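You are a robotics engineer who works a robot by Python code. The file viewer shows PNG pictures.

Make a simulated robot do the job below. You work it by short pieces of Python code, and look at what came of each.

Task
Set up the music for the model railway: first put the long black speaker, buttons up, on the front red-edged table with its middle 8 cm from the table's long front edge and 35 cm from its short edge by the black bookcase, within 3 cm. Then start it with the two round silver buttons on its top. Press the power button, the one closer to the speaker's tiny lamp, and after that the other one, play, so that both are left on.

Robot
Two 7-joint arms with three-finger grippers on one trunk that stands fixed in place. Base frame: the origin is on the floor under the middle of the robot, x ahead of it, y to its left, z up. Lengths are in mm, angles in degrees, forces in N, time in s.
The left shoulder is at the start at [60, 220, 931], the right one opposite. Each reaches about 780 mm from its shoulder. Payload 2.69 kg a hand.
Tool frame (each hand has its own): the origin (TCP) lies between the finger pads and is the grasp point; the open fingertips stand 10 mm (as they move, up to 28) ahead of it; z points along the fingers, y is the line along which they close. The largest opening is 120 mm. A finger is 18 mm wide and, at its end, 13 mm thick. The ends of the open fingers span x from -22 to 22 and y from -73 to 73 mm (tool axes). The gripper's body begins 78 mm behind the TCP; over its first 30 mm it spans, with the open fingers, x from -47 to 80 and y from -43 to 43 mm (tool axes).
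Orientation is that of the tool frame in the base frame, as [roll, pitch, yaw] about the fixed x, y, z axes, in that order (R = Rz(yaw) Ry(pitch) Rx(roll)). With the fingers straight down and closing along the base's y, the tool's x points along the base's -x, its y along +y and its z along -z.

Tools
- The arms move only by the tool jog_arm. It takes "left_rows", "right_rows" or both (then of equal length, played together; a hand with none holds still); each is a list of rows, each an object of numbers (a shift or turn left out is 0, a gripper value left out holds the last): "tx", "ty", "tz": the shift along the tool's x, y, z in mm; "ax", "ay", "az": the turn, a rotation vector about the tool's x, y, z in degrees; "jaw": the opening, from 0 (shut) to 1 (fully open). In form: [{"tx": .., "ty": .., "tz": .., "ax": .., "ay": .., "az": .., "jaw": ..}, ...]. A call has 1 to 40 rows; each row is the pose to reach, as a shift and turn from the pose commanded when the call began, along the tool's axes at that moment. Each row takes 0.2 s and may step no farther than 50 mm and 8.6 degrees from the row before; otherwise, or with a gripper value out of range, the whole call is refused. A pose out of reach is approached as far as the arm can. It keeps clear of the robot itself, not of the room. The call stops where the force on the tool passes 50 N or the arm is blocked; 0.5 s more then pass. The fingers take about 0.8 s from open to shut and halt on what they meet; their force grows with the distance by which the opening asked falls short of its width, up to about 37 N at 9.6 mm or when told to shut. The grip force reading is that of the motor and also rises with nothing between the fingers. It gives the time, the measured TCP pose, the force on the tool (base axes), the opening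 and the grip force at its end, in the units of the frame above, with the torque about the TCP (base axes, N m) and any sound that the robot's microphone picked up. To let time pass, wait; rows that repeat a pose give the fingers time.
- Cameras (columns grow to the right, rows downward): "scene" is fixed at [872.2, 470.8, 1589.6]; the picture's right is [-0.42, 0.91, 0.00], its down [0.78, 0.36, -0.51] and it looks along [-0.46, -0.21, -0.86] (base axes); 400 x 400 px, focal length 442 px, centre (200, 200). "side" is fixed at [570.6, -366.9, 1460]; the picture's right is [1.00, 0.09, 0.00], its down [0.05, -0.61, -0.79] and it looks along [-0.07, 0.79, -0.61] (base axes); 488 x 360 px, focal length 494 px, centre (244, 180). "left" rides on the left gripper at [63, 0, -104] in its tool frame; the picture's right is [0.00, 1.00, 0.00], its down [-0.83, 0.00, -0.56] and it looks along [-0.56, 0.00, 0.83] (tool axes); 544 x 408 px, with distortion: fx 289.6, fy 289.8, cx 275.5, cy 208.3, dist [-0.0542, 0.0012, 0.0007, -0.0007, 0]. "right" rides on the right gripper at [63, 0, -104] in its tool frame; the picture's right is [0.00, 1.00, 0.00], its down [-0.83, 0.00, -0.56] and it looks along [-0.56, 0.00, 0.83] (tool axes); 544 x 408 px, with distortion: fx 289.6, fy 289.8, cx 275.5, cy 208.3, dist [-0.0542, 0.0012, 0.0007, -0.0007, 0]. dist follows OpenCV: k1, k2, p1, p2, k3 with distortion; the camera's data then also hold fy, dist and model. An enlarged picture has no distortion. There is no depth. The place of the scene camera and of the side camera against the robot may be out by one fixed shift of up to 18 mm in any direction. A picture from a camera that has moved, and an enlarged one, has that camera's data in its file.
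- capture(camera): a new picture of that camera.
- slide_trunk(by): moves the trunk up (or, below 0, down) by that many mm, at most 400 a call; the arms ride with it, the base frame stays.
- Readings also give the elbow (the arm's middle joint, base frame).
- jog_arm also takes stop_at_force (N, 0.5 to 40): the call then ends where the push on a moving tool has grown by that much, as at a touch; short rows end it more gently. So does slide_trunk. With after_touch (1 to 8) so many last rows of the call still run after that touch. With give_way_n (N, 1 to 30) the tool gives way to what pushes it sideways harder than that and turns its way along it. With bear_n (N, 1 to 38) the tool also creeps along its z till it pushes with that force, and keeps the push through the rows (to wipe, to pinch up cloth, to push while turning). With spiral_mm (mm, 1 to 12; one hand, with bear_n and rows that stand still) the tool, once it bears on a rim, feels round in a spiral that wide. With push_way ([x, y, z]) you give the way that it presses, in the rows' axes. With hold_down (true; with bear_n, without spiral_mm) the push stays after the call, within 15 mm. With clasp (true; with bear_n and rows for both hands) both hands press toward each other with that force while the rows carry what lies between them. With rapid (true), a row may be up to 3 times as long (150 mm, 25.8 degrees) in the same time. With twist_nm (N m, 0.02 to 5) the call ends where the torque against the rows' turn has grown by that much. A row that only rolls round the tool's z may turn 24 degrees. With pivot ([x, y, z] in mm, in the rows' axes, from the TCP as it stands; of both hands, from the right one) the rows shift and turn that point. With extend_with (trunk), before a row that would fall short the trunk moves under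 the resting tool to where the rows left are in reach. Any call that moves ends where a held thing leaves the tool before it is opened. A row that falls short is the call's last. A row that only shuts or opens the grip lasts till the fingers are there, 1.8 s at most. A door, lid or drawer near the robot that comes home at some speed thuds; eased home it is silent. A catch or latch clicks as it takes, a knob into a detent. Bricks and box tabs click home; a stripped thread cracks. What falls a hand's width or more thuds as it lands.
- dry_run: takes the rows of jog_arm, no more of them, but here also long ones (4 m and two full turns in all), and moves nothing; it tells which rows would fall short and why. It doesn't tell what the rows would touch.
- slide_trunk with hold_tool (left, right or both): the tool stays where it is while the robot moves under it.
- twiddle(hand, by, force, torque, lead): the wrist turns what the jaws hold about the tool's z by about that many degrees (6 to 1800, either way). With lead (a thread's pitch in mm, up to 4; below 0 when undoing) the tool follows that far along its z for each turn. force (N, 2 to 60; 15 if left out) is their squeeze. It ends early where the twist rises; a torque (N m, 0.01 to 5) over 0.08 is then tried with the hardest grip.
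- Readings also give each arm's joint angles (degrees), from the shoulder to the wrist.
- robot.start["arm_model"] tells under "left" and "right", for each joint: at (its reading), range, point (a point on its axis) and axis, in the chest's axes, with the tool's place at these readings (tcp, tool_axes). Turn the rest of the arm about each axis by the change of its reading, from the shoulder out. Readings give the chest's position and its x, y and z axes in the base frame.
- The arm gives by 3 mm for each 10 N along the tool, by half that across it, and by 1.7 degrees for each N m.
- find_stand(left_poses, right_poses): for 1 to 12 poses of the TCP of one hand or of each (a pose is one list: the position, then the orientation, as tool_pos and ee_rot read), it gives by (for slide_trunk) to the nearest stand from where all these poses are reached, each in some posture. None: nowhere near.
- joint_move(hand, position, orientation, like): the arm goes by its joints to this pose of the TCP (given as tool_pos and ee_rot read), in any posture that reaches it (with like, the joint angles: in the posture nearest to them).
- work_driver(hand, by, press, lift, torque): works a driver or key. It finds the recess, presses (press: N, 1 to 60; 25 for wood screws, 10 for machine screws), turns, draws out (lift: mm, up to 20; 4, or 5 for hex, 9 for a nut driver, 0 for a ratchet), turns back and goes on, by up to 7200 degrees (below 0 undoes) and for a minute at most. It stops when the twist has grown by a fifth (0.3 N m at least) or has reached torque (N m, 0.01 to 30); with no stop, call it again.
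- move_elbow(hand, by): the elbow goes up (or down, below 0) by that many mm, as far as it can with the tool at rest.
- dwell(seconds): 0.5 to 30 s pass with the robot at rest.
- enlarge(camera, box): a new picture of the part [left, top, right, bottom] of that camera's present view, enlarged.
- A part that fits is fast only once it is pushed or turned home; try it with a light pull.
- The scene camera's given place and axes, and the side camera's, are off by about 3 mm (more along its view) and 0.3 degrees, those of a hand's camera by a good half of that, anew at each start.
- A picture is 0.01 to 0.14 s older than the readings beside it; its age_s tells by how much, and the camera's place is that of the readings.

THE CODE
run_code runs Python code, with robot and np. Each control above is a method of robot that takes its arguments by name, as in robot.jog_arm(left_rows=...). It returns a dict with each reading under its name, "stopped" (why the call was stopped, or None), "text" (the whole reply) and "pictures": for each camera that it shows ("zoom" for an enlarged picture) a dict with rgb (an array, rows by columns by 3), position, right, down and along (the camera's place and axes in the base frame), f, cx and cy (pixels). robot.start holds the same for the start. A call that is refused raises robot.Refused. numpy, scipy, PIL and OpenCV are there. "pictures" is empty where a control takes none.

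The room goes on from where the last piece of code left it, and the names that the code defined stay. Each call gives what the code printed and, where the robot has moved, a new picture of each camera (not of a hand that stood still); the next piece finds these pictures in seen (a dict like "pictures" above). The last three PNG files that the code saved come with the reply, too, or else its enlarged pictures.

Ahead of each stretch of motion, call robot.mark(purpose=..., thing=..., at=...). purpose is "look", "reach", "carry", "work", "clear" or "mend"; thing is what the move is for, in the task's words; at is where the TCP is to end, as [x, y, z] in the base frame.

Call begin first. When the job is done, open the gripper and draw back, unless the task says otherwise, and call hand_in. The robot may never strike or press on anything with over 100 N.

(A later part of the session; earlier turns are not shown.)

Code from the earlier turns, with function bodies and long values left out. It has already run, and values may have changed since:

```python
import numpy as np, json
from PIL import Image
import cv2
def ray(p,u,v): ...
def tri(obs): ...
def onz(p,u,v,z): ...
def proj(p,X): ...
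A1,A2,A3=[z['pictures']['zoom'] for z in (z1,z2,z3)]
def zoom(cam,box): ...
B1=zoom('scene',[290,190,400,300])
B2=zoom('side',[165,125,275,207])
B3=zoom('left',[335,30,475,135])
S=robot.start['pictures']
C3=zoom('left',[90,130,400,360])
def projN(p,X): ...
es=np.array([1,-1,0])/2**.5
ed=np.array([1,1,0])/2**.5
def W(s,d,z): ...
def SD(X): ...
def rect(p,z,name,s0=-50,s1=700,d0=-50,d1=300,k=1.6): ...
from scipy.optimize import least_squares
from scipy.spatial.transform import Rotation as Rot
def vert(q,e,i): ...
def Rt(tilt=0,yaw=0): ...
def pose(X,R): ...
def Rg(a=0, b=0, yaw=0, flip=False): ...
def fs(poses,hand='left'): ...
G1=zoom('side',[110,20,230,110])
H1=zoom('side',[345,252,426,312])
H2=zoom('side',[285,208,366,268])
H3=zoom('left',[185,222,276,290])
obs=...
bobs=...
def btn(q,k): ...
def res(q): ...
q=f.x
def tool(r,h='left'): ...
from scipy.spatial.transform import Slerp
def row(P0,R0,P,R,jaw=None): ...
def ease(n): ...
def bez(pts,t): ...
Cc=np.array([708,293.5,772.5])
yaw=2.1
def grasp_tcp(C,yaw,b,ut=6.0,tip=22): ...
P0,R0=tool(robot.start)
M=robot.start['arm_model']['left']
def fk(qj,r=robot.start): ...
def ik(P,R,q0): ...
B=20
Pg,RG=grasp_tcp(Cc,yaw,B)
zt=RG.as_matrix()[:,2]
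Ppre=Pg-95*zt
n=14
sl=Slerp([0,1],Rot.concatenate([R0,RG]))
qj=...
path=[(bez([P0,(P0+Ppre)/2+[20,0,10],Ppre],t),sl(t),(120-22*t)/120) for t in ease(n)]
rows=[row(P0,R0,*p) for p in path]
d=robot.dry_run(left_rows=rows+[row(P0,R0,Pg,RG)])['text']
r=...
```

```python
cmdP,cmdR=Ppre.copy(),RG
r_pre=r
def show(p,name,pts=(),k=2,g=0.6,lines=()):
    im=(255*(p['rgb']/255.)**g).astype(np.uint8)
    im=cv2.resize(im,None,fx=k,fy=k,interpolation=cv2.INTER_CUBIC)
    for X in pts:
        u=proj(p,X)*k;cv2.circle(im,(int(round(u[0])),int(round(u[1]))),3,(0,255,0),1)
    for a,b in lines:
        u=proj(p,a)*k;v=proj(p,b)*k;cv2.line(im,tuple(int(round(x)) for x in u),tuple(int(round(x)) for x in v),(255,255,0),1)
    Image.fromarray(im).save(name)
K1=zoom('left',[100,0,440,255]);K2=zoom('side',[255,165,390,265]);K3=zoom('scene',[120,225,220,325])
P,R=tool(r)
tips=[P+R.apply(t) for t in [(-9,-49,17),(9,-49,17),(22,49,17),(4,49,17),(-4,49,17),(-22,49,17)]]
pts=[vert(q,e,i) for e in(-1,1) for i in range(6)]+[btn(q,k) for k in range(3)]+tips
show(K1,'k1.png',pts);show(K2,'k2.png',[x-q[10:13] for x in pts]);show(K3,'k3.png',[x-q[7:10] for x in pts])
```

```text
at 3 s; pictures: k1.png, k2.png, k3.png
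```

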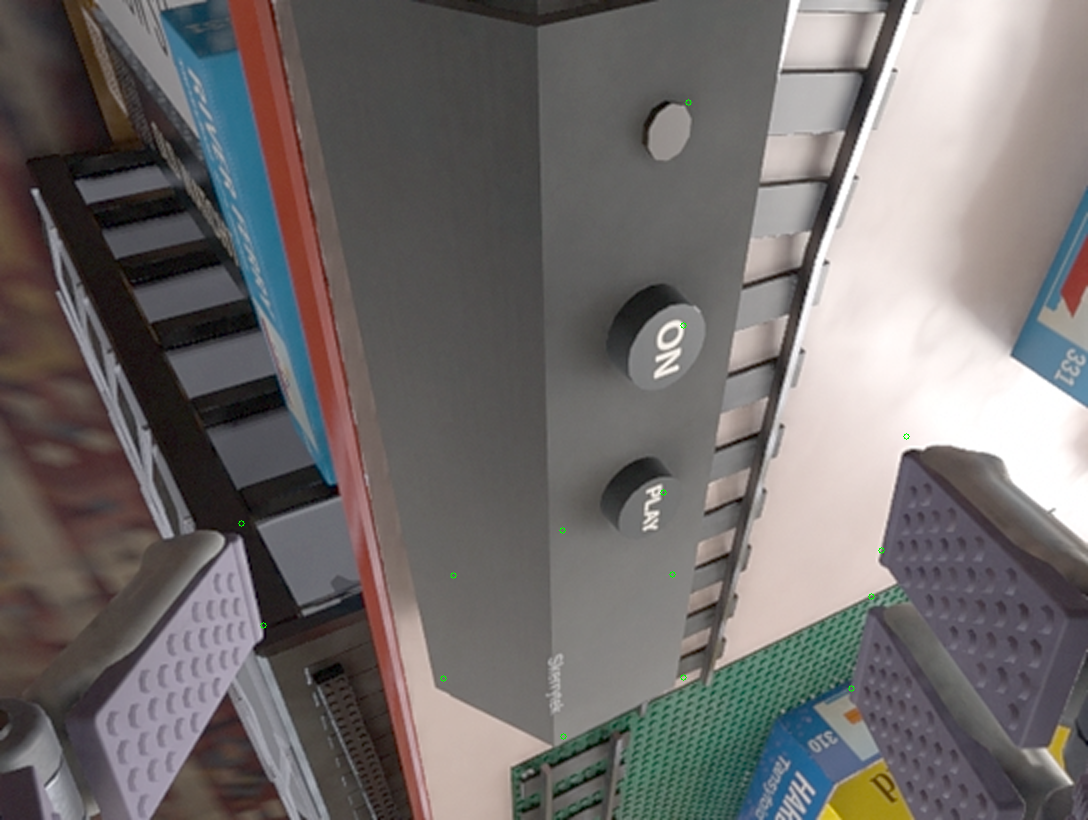

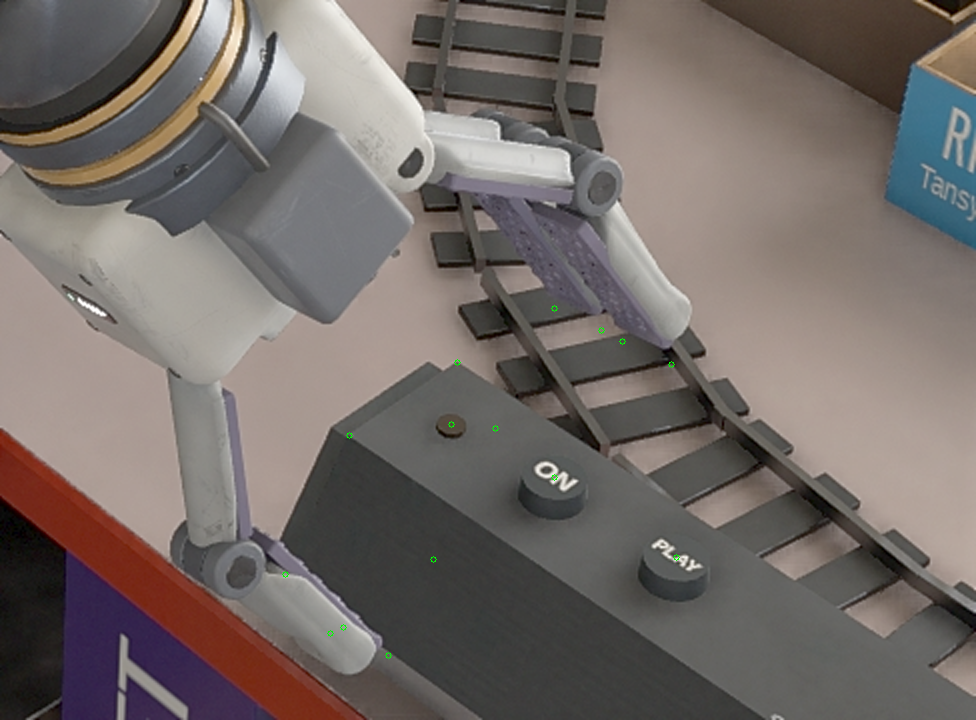

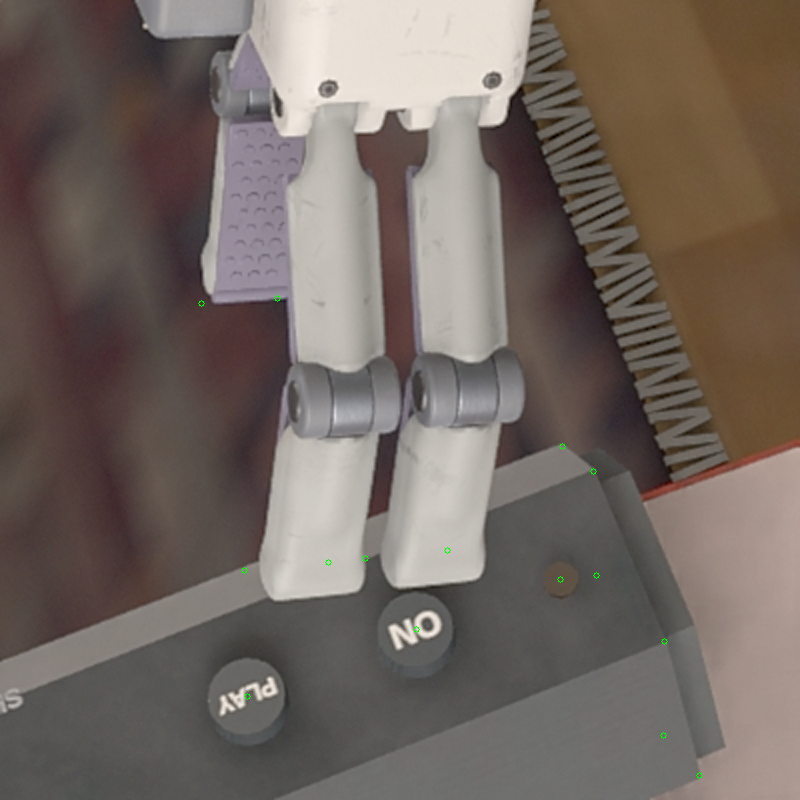

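```python
def corr(p,x,kind):
    # x: 6 params (shift, rotvec deg). hand cam: in camera axes
    p=dict(p);Ax=np.array([p['right'],p['down'],p['along']]).T
    sh=Ax@x[:3] if kind==2 else x[:3]
    A2_=Ax@Rot.from_rotvec(x[3:6],degrees=True).as_matrix()
    p['position']=p['position']+sh;p['right'],p['down'],p['along']=A2_.T
    return p
cams=[(H1,1,2),(H2,1,2),(H3,2,2),(A3,2,1),(A1,0,1),(K1,2,2),(K2,1,2),(K3,0,2),(G1,1,1),(B2,1,1),(B3,2,1)]
obs2=obs+[(5,-1,2,(537,25)),(5,1,2,(555,746)),(5,1,3,(436,688))]
bobs2=bobs+[(5,0,(668,347)),(5,1,(651,507)),(5,2,(669,131))]
P1,R1=tool(r_pre)
fobs=[(5,(9,-49),(238,535)),(5,(-9,-49),(264,636)),(5,(22,49),(905,451)),(5,(4,49),(881,562)),(5,(-4,49),(870,608)),(5,(-22,49),(852,697)),
 (6,(-9,-49),(382,641)),(6,(-22,49),(666,347)),(6,(4,49),(596,314)),(7,(-9,-49),(215,302))]
def res(x):
    q=x[:18];cx=[x[18:24],x[24:30],x[30:36]];tip=x[36]
    cc=[corr(p,cx[j],j) for p,j,k in cams];r=[]
    for c,e,i,uv in obs2: r+=list(proj(cc[c],vert(q,e,i))-np.array(uv)/cams[c][2])
    for c,b,uv in bobs2: r+=list(proj(cc[c],btn(q,b))-np.array(uv)/cams[c][2])
    for c,t,uv in fobs: r+=list((proj(cc[c],P1+R1.apply([*t,tip]))-np.array(uv)/cams[c][2])/2)
    for t,uv in [((-22,60,10),(301,211)),((22,60,10),(207,209))]: r+=list((proj(cc[8],P0+R0.apply(t))-uv)/3)
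    r+=list((proj(cc[9],x[37:40])-(73,184))/2)+list((proj(cc[10],x[37:40])-(294,95))/2)+[(x[39]-(q[2]-q[6]))]
    r+=list(q[7:13])
    r+=list((cx[0][:3]-cx[1][:3])/4)+list(cx[0][:3]/10)+list(cx[1][:3]/10)+list(cx[0][3:]/.3)+list(cx[1][3:]/.3)+list(cx[2][:3]/1.7)+list(cx[2][3:]/.17)
    return r
f=least_squares(res,np.r_[q,np.zeros(18),17,334,608,738]);x=f.x;q2=x[:18];CX=[x[18:24],x[24:30],x[30:36]]
print(q2.round(2),np.degrees(q2[3]));print(np.round(CX,2),x[36:].round(1));print(np.round(f.fun,1));print(W(*q2[:3]))
```

```text
[490.37  40.56 769.31   0.03  92.06  43.53  37.79  -0.    -0.     0.     0.    -0.     0.   -40.46  -0.3  -75.16  44.9   39.74] 1.9226984822057986
[[ 5.24 -4.    3.49 -0.15 -0.09  0.24]
 [ 3.22 -5.87 -1.74 -0.    0.01  0.16]
 [ 0.54 -1.23 -1.53  0.04 -0.3   0.03]] [ 16.  332.8 611.2 731.4]
[-0.4  0.4  1.   0.3 -0.3  0.4 -0.1 -0.2 -1.2  0.3  0.1 -0.1 -0.  -0.8 -0.   1.  -0.3  0.4 -0.4 -0.9 -0.5  0.9  0.3  0.3  1.2 -1.9  0.3 -0.1 -0.1  0.3  1.2
  0.3 -0.1  0.6 -1.  -1.   0.  -0.   0.2 -0.4  0.6 -0.6  0.7 -0.5 -0.   0.2 -0.1 -0.1 -0.5 -0.2  0.1  0.3 -0.8 -0.   0.1  0.2  0.6 -0.8 -0.4  0.4 -0.3 -0.7
  0.1  0.1 -0.2 -0.3  1.5  0.4  0.7  0.2  0.1 -0.3  0.   0.2  0.3 -0.1 -0.1  0.6  0.7 -0.9  0.   0.1 -0.   0.1 -0.5 -0.  -1.2  1.2  0.   0.9  1.1 -0.8 -0.4
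 -0.7 -0.1 -0.  -0.   0.   0.  -0.   0.   0.5  0.5  1.3  0.5 -0.4  0.3  0.3 -0.6 -0.2 -0.5 -0.3  0.8 -0.   0.   0.5  0.3 -0.7 -0.9  0.2 -1.8  0.2]
[709.41797076 289.93696609 769.31252367]
at 3 s; pictures: none, as the robot has not moved
```

```python
Cc=W(*q2[:3])+[0,0,0.5];yaw=np.degrees(q2[3])
Pg,RG=grasp_tcp(Cc,yaw,B,ut=6,tip=22);zt=RG.as_matrix()[:,2]
sl=Slerp([0,1],Rot.concatenate([cmdR,RG]))
rows=[row(cmdP,cmdR,bez([cmdP,Pg-45*zt,Pg],t),sl(t)) for t in ease(8)]
rows.append(row(cmdP,cmdR,Pg,RG,0.0))
robot.mark(purpose='reach',thing='long black speaker',at=Pg.round(1).tolist())
r=robot.jog_arm(left_rows=rows);print(r['text']);print(Pg)
cmdP,cmdR=Pg.copy(),RG;r_g=r
```

```text
clock: 6.5
left_tool_pos: [703.2, 286.1, 782.8]
left_ee_rot: [148.4, 17.2, 126.8]
left_force: [0.4, -0.2, 0.0]
left_torque: [-0.03, -0.02, 0.0]
left_opening: 76.5
left_grip_force: 37.0
left_joint angles: [144.2, -13.2, -39.8, 56.4, 56.5, -37.4, -80.5]
left_elbow: [332.5, 172.2, 1026.0]
right_tool_pos: [343.4, 5.0, 1041.1]
right_ee_rot: [-180.0, 0.0, -179.9]
right_force: [-0.3, 0.0, -0.2]
right_torque: [-0.02, 0.02, 0.02]
right_opening: 120.2
right_grip_force: 0.0
right_joint angles: [164.9, 6.3, 97.6, 70.8, 130.8, 112.9, -103.7]
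right_elbow: [265.7, -225.0, 1137.6]
left joints allow a turn about the tool's z of: [140.0, -260.0]
trunk travel left (down, up): [-303.0, 134.0]
chest position: [43.3, -0.3, 941.3]
chest axes: [[0.863, 0.0, -0.5051], [0.0, 1.0, 0.0], [0.5051, 0.0, 0.863]]
[702.63305495 286.23693181 782.51992024]
at 6 s; pictures: scene, left, side
```

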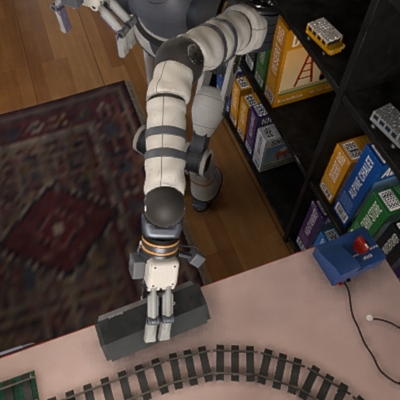

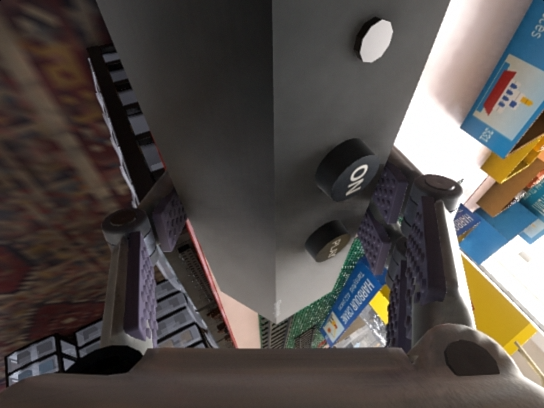

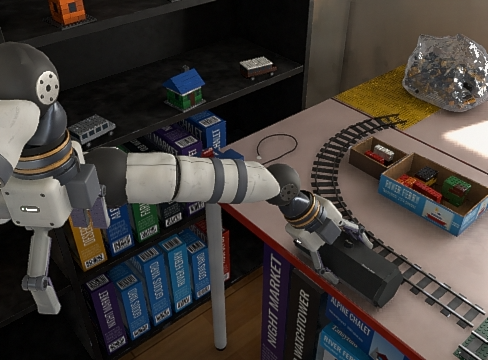

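```python
zt0=731.6
c=lambda p,j:corr(p,CX[j],j)
print('corner',SD(onz(c(B2,1),73,184,zt0)),SD(onz(c(B3,2),294,95,zt0)))
print('front side',[SD(onz(c(p,1),u,v,zt0)) for p,u,v in [(B2,276,359),(A2,0,108),(A2,313,359)]])
print('front left',[SD(onz(c(p,2),u,v,zt0)) for p,u,v in [(B3,0,357),(A3,363,0),(A3,0,327),(K1,136,0),(K1,216,409)]])
print('front scene',[SD(onz(c(p,0),u,v,zt0)) for p,u,v in [(B1,0,236),(A1,399,82),(A1,0,221)]])
print('short',SD(onz(c(B3,2),478,409,zt0)),SD(onz(c(B2,1),476,0,zt0)),SD(onz(c(B1,0),399,335,zt0)))
im=rect(c(S['scene'],0),zt0+3,'r1.png',200,620,-20,220,2.6)
im=rect(c(C3,2),zt0+3,'r2.png',200,620,-20,220,2.6)
K=zoom('scene',[90,260,220,390]);show(K,'k3.png')
```

```text
corner [ -2.4  -0.4 731.6] [ -3.    1.9 731.6]
front side [array([191.5,  -7.8, 731.6]), array([321.3,  -0.3, 731.6]), array([595.8,  -2.5, 731.6])]
front left [array([130.2,   0.6, 731.6]), array([370.3,   0.4, 731.6]), array([743.2,  -0.8, 731.6]), array([413.2,   1.1, 731.6]), array([734. ,   0.1, 731.6])]
front scene [array([180.1,   0.5, 731.6]), array([328.8,   1.4, 731.6]), array([619. ,  -1. , 731.6])]
short [  2.8 160.4 731.6] [ -1.3 310.7 731.6] [ -2.4 132.4 731.6]
at 6 s; pictures: r1.png, r2.png, k3.png
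```

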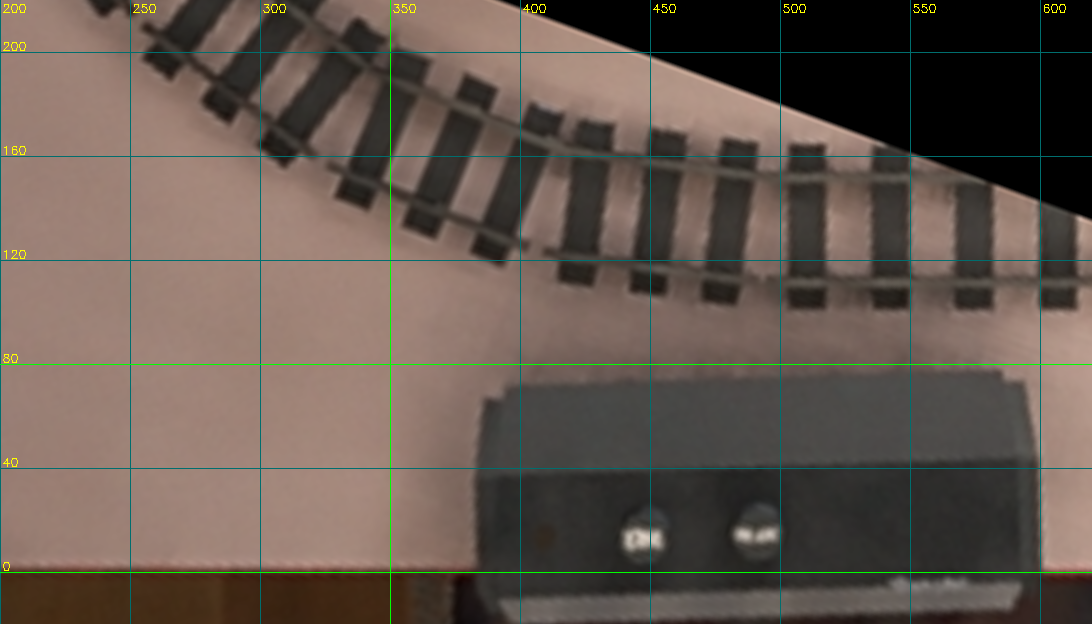

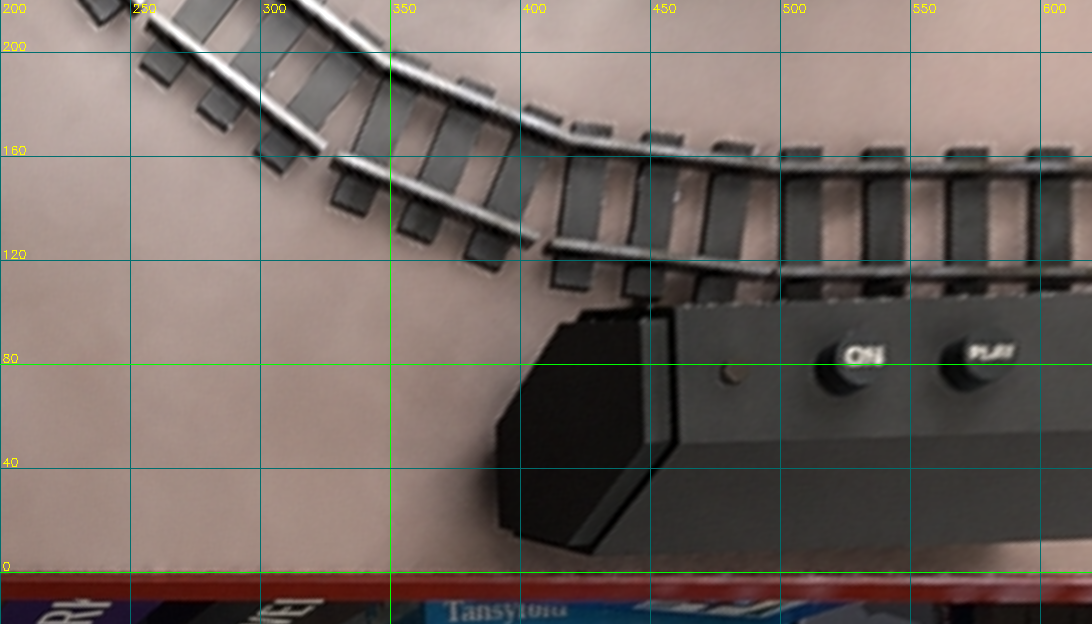

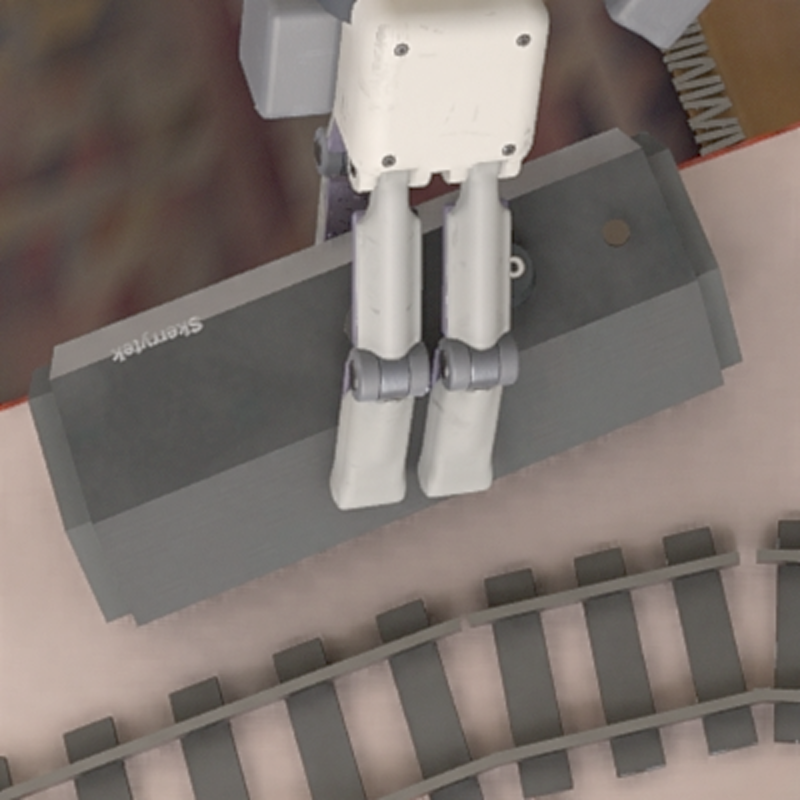

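```python
yaw2=-2.0;Ct=W(348,78.5,Cc[2])
Pp,RP=grasp_tcp(Ct,yaw2,B,ut=6,tip=22);Pa=Pp+[0,0,12]
sl=Slerp([0,1],Rot.concatenate([cmdR,RP]))
path=[(bez([cmdP,cmdP+[0,0,48],Pa+[0,0,34],Pa],t),sl(t)) for t in ease(13)]
rows=[row(cmdP,cmdR,*p) for p in path]
d=robot.dry_run(left_rows=rows+[row(cmdP,cmdR,Pp,RP)])['text'];print(d)
if 'every row' in d:
    robot.mark(purpose='carry',thing='long black speaker',at=Pp.round(1).tolist())
    r=robot.jog_arm(left_rows=rows);print(r['text']);print(pose(Pa,RP))
    cmdP,cmdR=Pa.copy(),RP
def model(C,yaw):
    s=SD(C);m=q2.copy();m[:4]=[s[0],s[1],s[2],np.radians(yaw)];return m
def mpts(m): return [vert(m,e,i) for e in(-1,1) for i in range(6)]+[btn(m,k) for k in range(3)]
m=model(Ct+[0,0,11.5],yaw2)
show(c(zoom('scene',[165,260,295,390]),0),'k3.png',mpts(m));show(c(zoom('side',[245,160,380,260]),1),'k2.png',mpts(m))
```

```text
every row is in reach
clock: 9.6
left_tool_pos: [629.3, 415.2, 793.2]
left_ee_rot: [148.4, 17.1, 122.8]
left_force: [-0.6, 0.7, -5.9]
left_torque: [-0.06, 0.06, 0.04]
left_opening: 76.5
left_grip_force: 37.3
left_joint angles: [158.4, 4.3, -31.9, 75.6, 60.5, -32.0, -115.7]
left_elbow: [302.9, 258.7, 1093.0]
right_tool_pos: [343.8, 5.2, 1040.9]
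right_ee_rot: [-180.0, 0.0, -179.9]
right_force: [-0.1, -0.1, -0.4]
right_torque: [-0.02, 0.0, 0.0]
right_opening: 120.2
right_grip_force: 0.0
right_joint angles: [164.9, 6.3, 97.6, 70.8, 130.8, 112.9, -103.7]
right_elbow: [265.7, -225.0, 1137.6]
left joints allow a turn about the tool's z of: [130.0, -290.0]
trunk travel left (down, up): [-303.0, 134.0]
chest position: [43.6, -0.0, 941.3]
chest axes: [[0.8628, -0.0002, -0.5055], [0.0, 1.0, -0.0003], [0.5055, 0.0003, 0.8628]]
[628.5589003878578, 414.20751611983906, 794.5199202371883, 148.43329603385902, 17.229396562958904, 122.68589518438179]
at 10 s; pictures: scene, left, side, k3.png, k2.png
```

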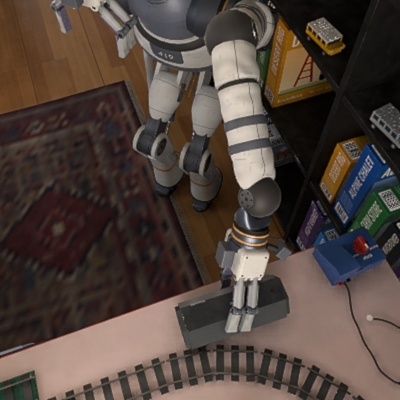

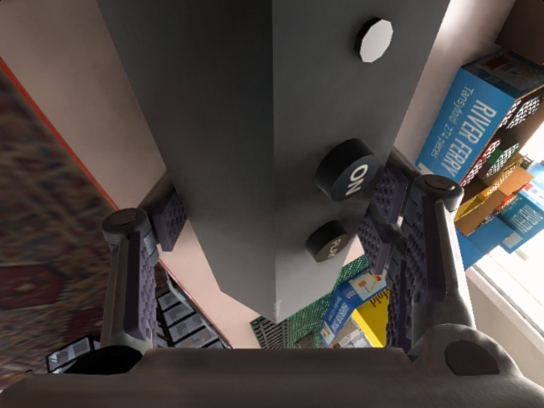

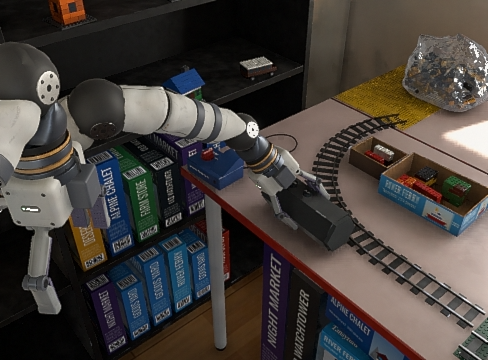

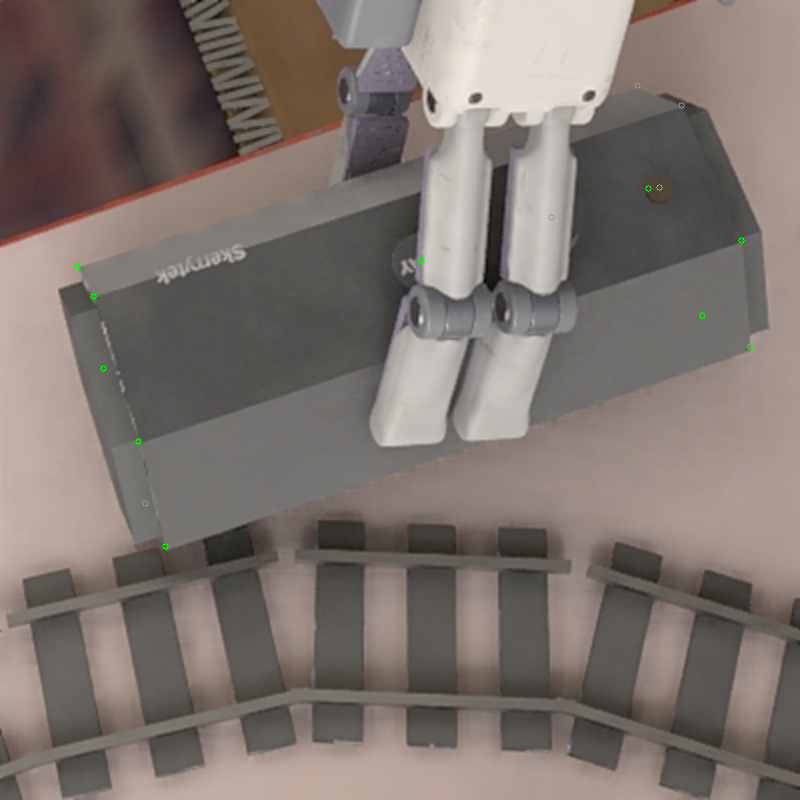

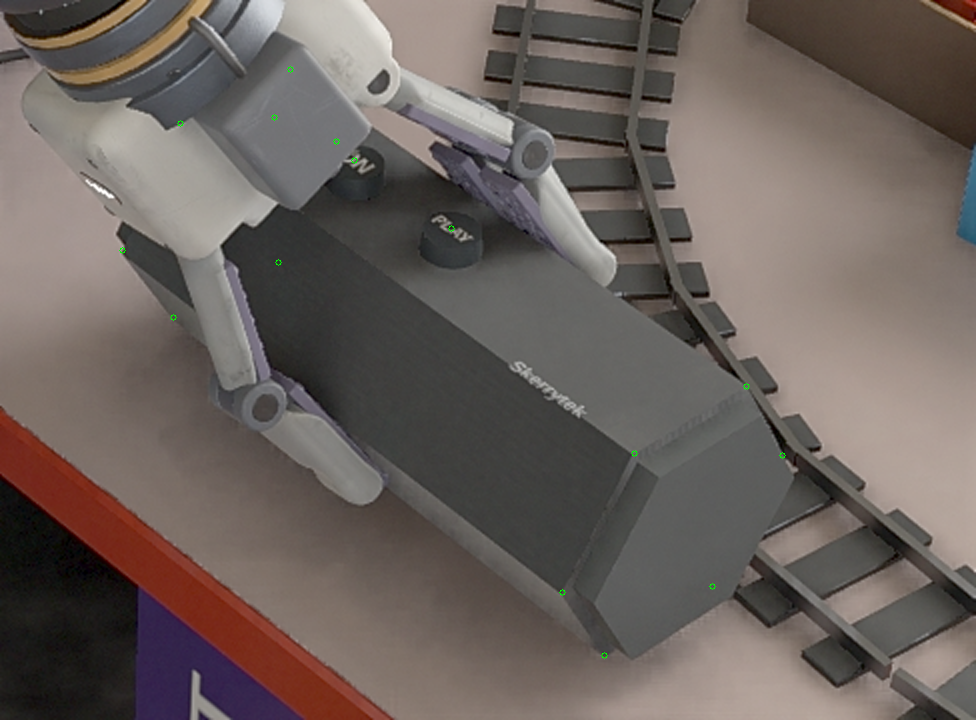

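```python
rows=[row(cmdP,cmdR,cmdP+[0,0,-dz],cmdR) for dz in (3,7,10,11.5,12.5)]
r=robot.jog_arm(left_rows=rows,stop_at_force=7);print(r['text'])
```

```text
clock: 11.1
left_tool_pos: [629.8, 413.0, 782.3]
left_ee_rot: [148.3, 17.2, 122.8]
left_force: [0.2, 0.6, -1.1]
left_torque: [-0.21, -0.16, 0.09]
left_opening: 76.5
left_grip_force: 37.4
left_joint angles: [157.5, 5.1, -30.5, 75.7, 61.0, -30.3, -116.9]
left_elbow: [305.2, 262.0, 1086.2]
right_tool_pos: [343.6, 5.0, 1041.0]
right_ee_rot: [-180.0, 0.0, -179.9]
right_force: [-0.1, 0.0, -0.5]
right_torque: [0.0, 0.02, 0.01]
right_opening: 120.2
right_grip_force: 0.1
right_joint angles: [164.8, 6.3, 97.6, 70.9, 130.8, 112.9, -103.7]
right_elbow: [265.7, -225.0, 1137.6]
left joints allow a turn about the tool's z of: [140.0, -290.0]
trunk travel left (down, up): [-303.0, 134.0]
chest position: [43.4, -0.2, 941.3]
chest axes: [[0.863, 0.0, -0.5052], [0.0, 1.0, -0.0001], [0.5052, 0.0001, 0.863]]
at 11 s; pictures: scene, left, side
```

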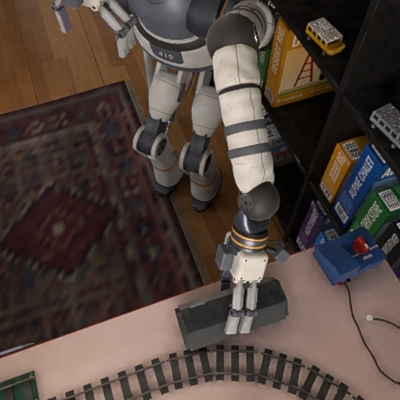

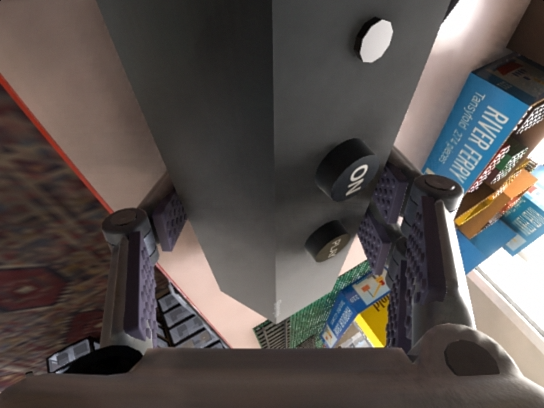

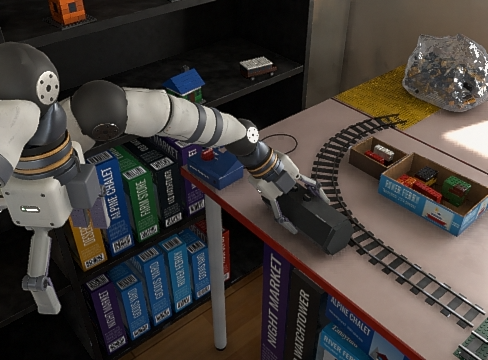

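```python
cmdP=cmdP+[0,0,-12.5]
m=model(Ct+[0.5,-1,-0.5],yaw2)
def tipz(op): return np.interp(op,[0,25,50,76,98,120],[27,28,26.5,22.5,17,10])
def clear(P,R,op,m):
    tz=tipz(op);pts=[]
    for xs,ys in [((-9,0,9),(-op/2,-op/2-13)),((-22,-13,-4,4,13,22),(op/2,op/2+13))]:
        pts+=[(a,b,tz-k) for a in xs for b in ys for k in range(0,40,3)]
    X=P+R.apply(pts)-W(*m[:3]);ax=np.cos(m[3])*es+np.sin(m[3])*ed;ay=np.cross([0,0,1],ax)
    s,d,z=X@ax,X@ay,X[:,2]
    hx=np.max([d*np.cos(t)+z*np.sin(t) for t in np.radians([30,90,150,210,270,330])],0)-38
    bt=min(np.maximum(np.hypot(s-m[13+k],d)-9.5,z-45).min() for k in(0,1))
    return round(hx.min(),1),round(bt,1),round((z+37.8).min(),1)
RB=Rg(28,3,yaw2);cp=np.array([0,-9,26.])
Ph=btn(m,0)+[0,0,16]-RB.apply(cp)
zt=cmdR.as_matrix()[:,2];sl=Slerp([0,1],Rot.concatenate([cmdR,RB]))
ts=ease(11)
ops=[94,94,94,94,94,94,75,50,25,0,0]
path=[(bez([cmdP,cmdP-45*zt,cmdP-85*zt+[0,0,8],Ph],t),sl(t**2),o/120) for t,o in zip(ts,ops)]
print(clear(cmdP,cmdR,94,m))
for p in path: print(p[0].round(),clear(p[0],p[1],p[2]*120,m),clear(p[0],p[1],94,m))
rows=[row(cmdP,cmdR,cmdP,cmdR,94/120)]+[row(cmdP,cmdR,*p) for p in path]
print(robot.dry_run(left_rows=rows+[row(cmdP,cmdR,Ph-[0,0,25],RB),row(cmdP,cmdR,Ph+40*es,RB),row(cmdP,cmdR,Ph+40*es-[0,0,25],RB)])['text'])
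show(c(zoom('side',[285,195,380,265]),1),'k2.png',mpts(m))
```

```text
(np.float64(8.7), np.float64(12.2), np.float64(3.2))
[627. 414. 785.] (np.float64(8.7), np.float64(12.3), np.float64(5.8)) (np.float64(8.7), np.float64(12.3), np.float64(5.8))
[622. 413. 792.] (np.float64(8.6), np.float64(12.4), np.float64(12.9)) (np.float64(8.6), np.float64(12.4), np.float64(12.9))
[615. 413. 802.] (np.float64(8.1), np.float64(12.6), np.float64(23.4)) (np.float64(8.1), np.float64(12.6), np.float64(23.4))
[607. 412. 815.] (np.float64(11.1), np.float64(14.0), np.float64(36.2)) (np.float64(11.1), np.float64(14.0), np.float64(36.2))
[600. 413. 828.] (np.float64(22.5), np.float64(16.4), np.float64(49.5)) (np.float64(22.5), np.float64(16.4), np.float64(49.5))
[595. 416. 840.] (np.float64(30.1), np.float64(28.5), np.float64(61.7)) (np.float64(30.1), np.float64(28.5), np.float64(61.7))
[594. 421. 849.] (np.float64(24.4), np.float64(29.4), np.float64(71.8)) (np.float64(33.2), np.float64(38.0), np.float64(71.2))
[595. 428. 854.] (np.float64(12.9), np.float64(21.1), np.float64(80.5)) (np.float64(31.5), np.float64(44.1), np.float64(77.3))
[599. 436. 857.] (np.float64(12.2), np.float64(11.3), np.float64(88.0)) (np.float64(26.6), np.float64(37.4), np.float64(80.4))
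[603. 442. 857.] (np.float64(19.7), np.float64(12.7), np.float64(95.5)) (np.float64(21.3), np.float64(30.6), np.float64(81.3))
[604. 444. 857.] (np.float64(19.7), np.float64(12.7), np.float64(95.5)) (np.float64(19.0), np.float64(27.8), np.float64(81.4))
every row is in reach
at 11 s; pictures: scene, side, k2.png
```

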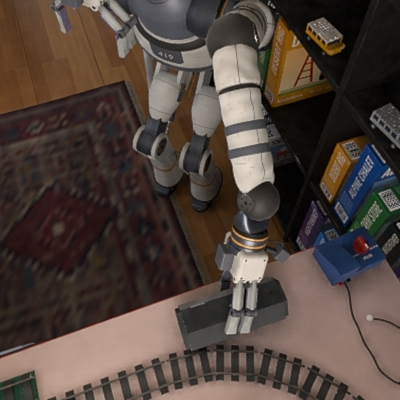

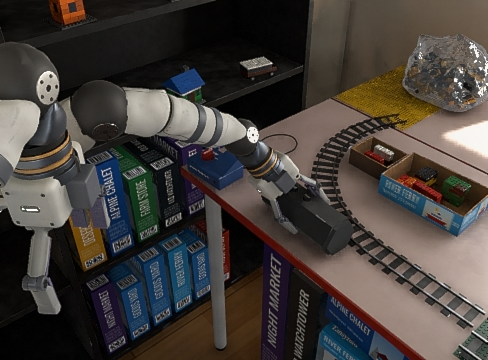

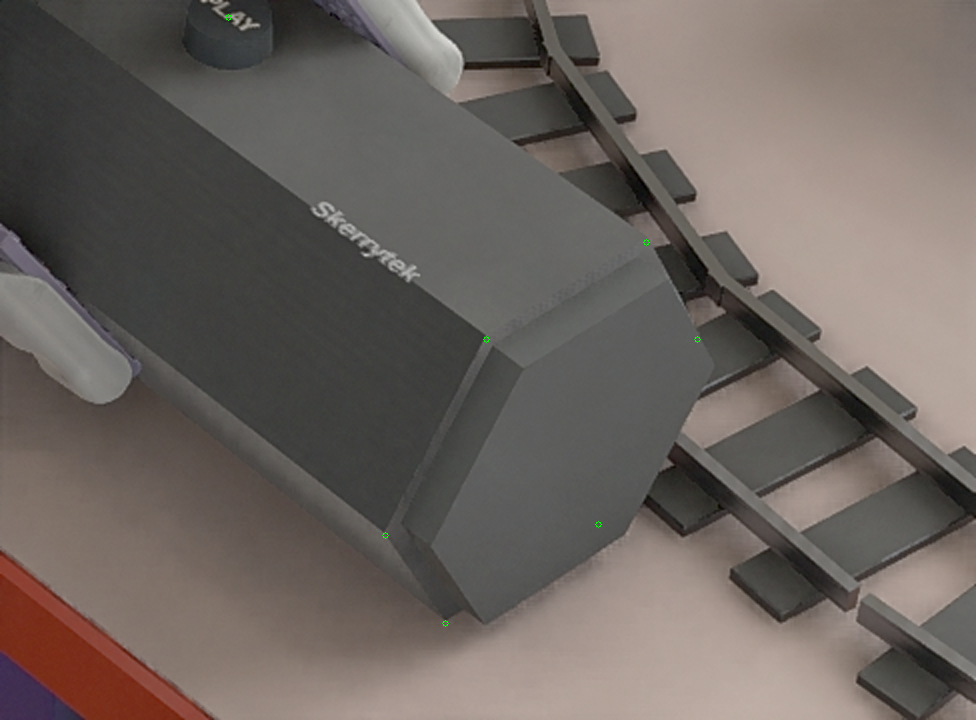

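```python
robot.mark(purpose='clear',thing='long black speaker',at=cmdP.round(1).tolist())
r=robot.jog_arm(left_rows=rows[:1]);print(r['stopped'],r['left_opening'],r['left_force'],r['left_tool_pos'])
if r['stopped'] is None and r['left_opening']>88:
    robot.mark(purpose='reach',thing='power button',at=Ph.round(1).tolist())
    r=robot.jog_arm(left_rows=rows[1:]);print(r['text']);print(pose(Ph,RB))
    cmdP,cmdR=Ph.copy(),RB
    P,R=tool(r);ex=[P+R.apply(t) for t in [(0,-9,26),(9,0,27),(-9,0,27),(22,0,27),(-22,0,27)]]
    L1=c(zoom('left',[185,60,365,195]),2);L2=c(zoom('side',[265,165,346,225]),1);L3=c(zoom('scene',[165,240,295,370]),0)
    for p,nm in((L1,'k1.png'),(L2,'k2.png'),(L3,'k3.png')): show(p,nm,mpts(m)+ex)
```

```text
None 94.1 [0.7, 0.3, 0.8] [630.0, 413.1, 782.5]
clock: 15.1
left_tool_pos: [605.4, 443.2, 858.1]
left_ee_rot: [152.1, 2.6, 131.5]
left_force: [-0.1, 0.3, 0.0]
left_torque: [0.01, 0.01, 0.01]
left_opening: 0.0
left_grip_force: 30.1
left_joint angles: [155.6, -4.5, -49.2, 64.5, 44.3, -50.5, -90.6]
left_elbow: [310.3, 220.4, 1088.2]
right_tool_pos: [343.4, 4.8, 1041.2]
right_ee_rot: [-180.0, 0.0, -179.9]
right_force: [-0.2, -0.4, 0.7]
right_torque: [-0.04, 0.0, 0.01]
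right_opening: 120.2
right_grip_force: 0.0
right_joint angles: [164.9, 6.3, 97.6, 70.8, 130.8, 112.9, -103.7]
right_elbow: [265.7, -225.0, 1137.6]
left joints allow a turn about the tool's z of: [130.0, -270.0]
trunk travel left (down, up): [-303.0, 134.0]
chest position: [43.2, -0.3, 941.3]
chest axes: [[0.8631, 0.0, -0.5051], [0.0, 1.0, 0.0], [0.5051, 0.0, 0.8631]]
[604.4543243440843, 444.06274746847356, 857.3468734761572, 151.9674163987412, 2.648575798385383, 131.59058116934378]
at 15 s; pictures: scene, left, side, k1.png, k2.png, k3.png
```

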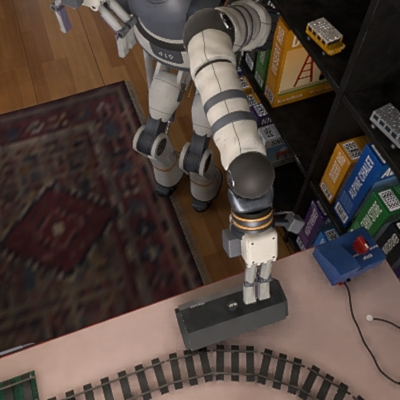

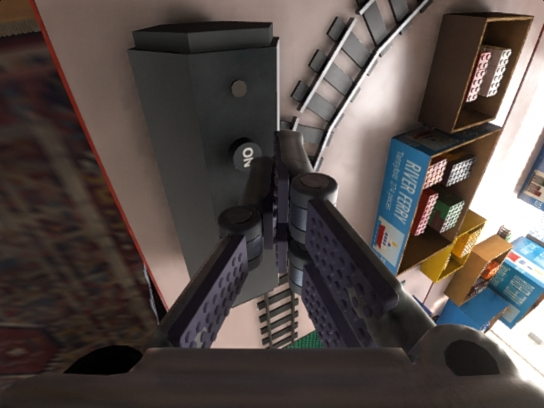

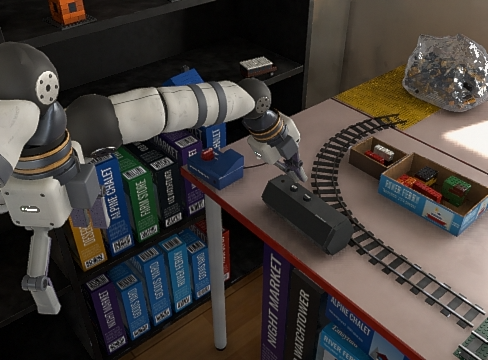

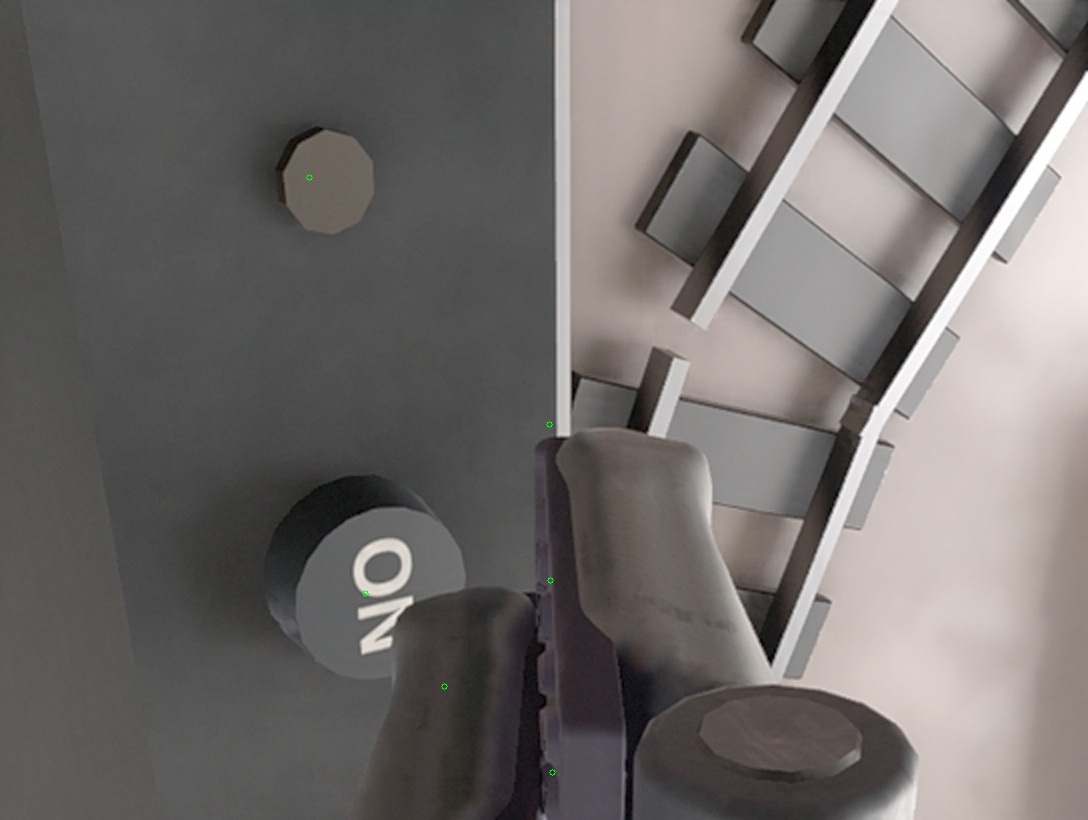

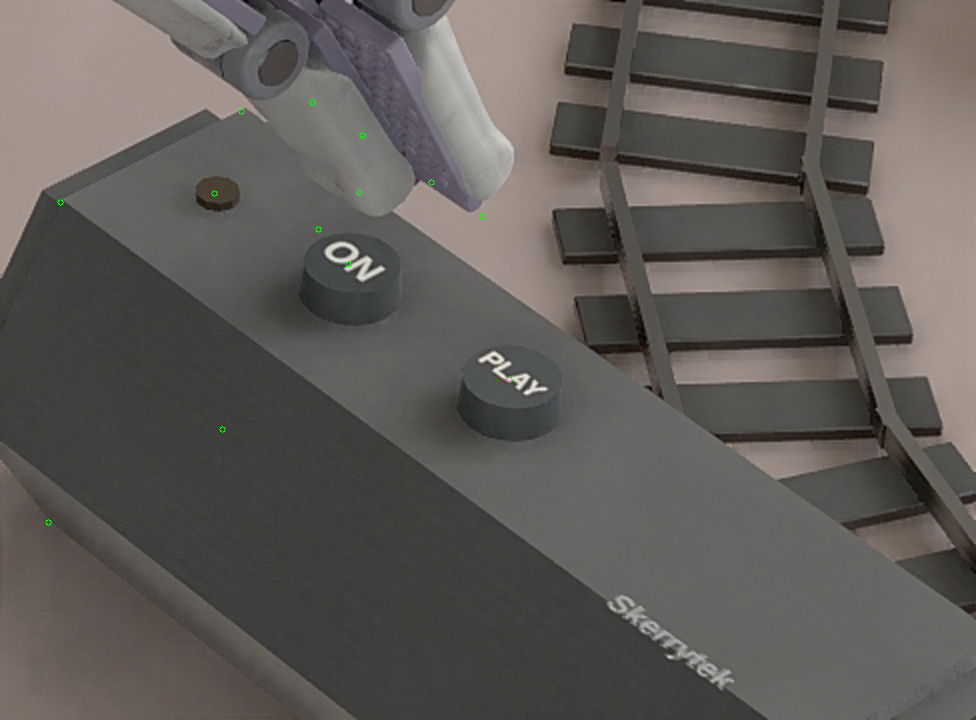

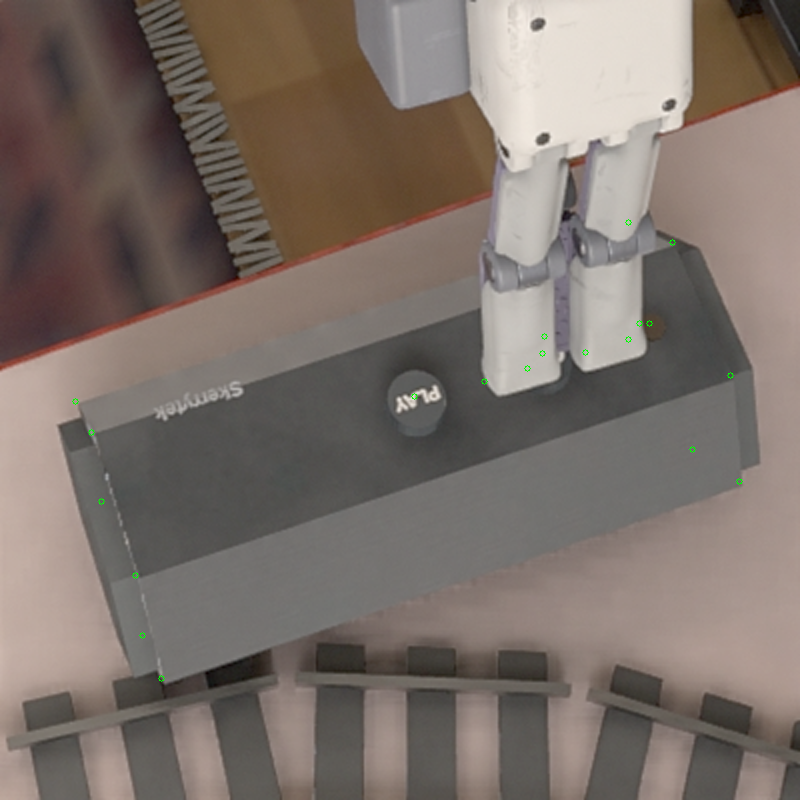

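```python
on,_=tri([(L1,381/2,593/2),(L2,352/2,263/2)]);pl,_=tri([(L3,417/2,398/2),(L2,511/2,377/2)])
print(on,pl,SD(on),SD(pl),btn(m,0),P+R.apply(cp))
off=on-(P+R.apply(cp));gap=-off[2];off[2]=0;print(off,gap)
dz=[4,9,gap-4]+[gap+k for k in np.arange(-2,11,1.5)]
rows=[row(cmdP,cmdR,cmdP+off*min(1,k/9)-[0,0,k],cmdR) for k in dz]
rows+=[row(cmdP,cmdR,cmdP+off-[0,0,dz[-1]-k],cmdR) for k in (8,18)]
robot.mark(purpose='work',thing='power button',at=(cmdP+off-[0,0,gap+4]).round(1).tolist())
r=robot.jog_arm(left_rows=rows,stop_at_force=10,after_touch=2);print(r['text'])
L1=c(zoom('left',[185,60,365,195]),2);L2=c(zoom('side',[265,165,346,225]),1)
show(L1,'k1.png',k=1,g=.8);show(L2,'k2.png')
```

```text
[609.4 446.6 814.3] [636.2 417.5 814. ] [308.9  80.6 814.3] [348.4  79.  814. ] [608.48548    445.96129079 814.19645327] [609.37208136 445.0673921  830.93871475]
[0.02791864 1.5326079  0.        ] 16.638714750104555
clock: 18.6
left_tool_pos: [605.0, 444.2, 847.5]
left_ee_rot: [152.1, 2.6, 131.5]
left_force: [0.3, -0.3, -0.9]
left_torque: [0.01, -0.03, 0.01]
left_opening: 0.0
left_grip_force: 29.9
left_joint angles: [154.7, -4.6, -49.6, 65.1, 45.7, -49.6, -91.5]
left_elbow: [311.0, 216.9, 1081.9]
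right_tool_pos: [343.4, 5.0, 1041.2]
right_ee_rot: [-180.0, 0.0, -179.9]
right_force: [0.1, 0.0, -0.2]
right_torque: [0.01, -0.03, 0.02]
right_opening: 120.2
right_grip_force: 0.2
right_joint angles: [164.9, 6.3, 97.6, 70.8, 130.8, 113.0, -103.7]
right_elbow: [265.7, -225.0, 1137.6]
left joints allow a turn about the tool's z of: [130.0, -270.0]
trunk travel left (down, up): [-303.0, 134.0]
chest position: [43.3, -0.3, 941.2]
chest axes: [[0.863, 0.0, -0.5053], [0.0, 1.0, 0.0], [0.5053, 0.0, 0.863]]
heard: click
at 19 s; pictures: scene, left, side, k1.png, k2.png
```

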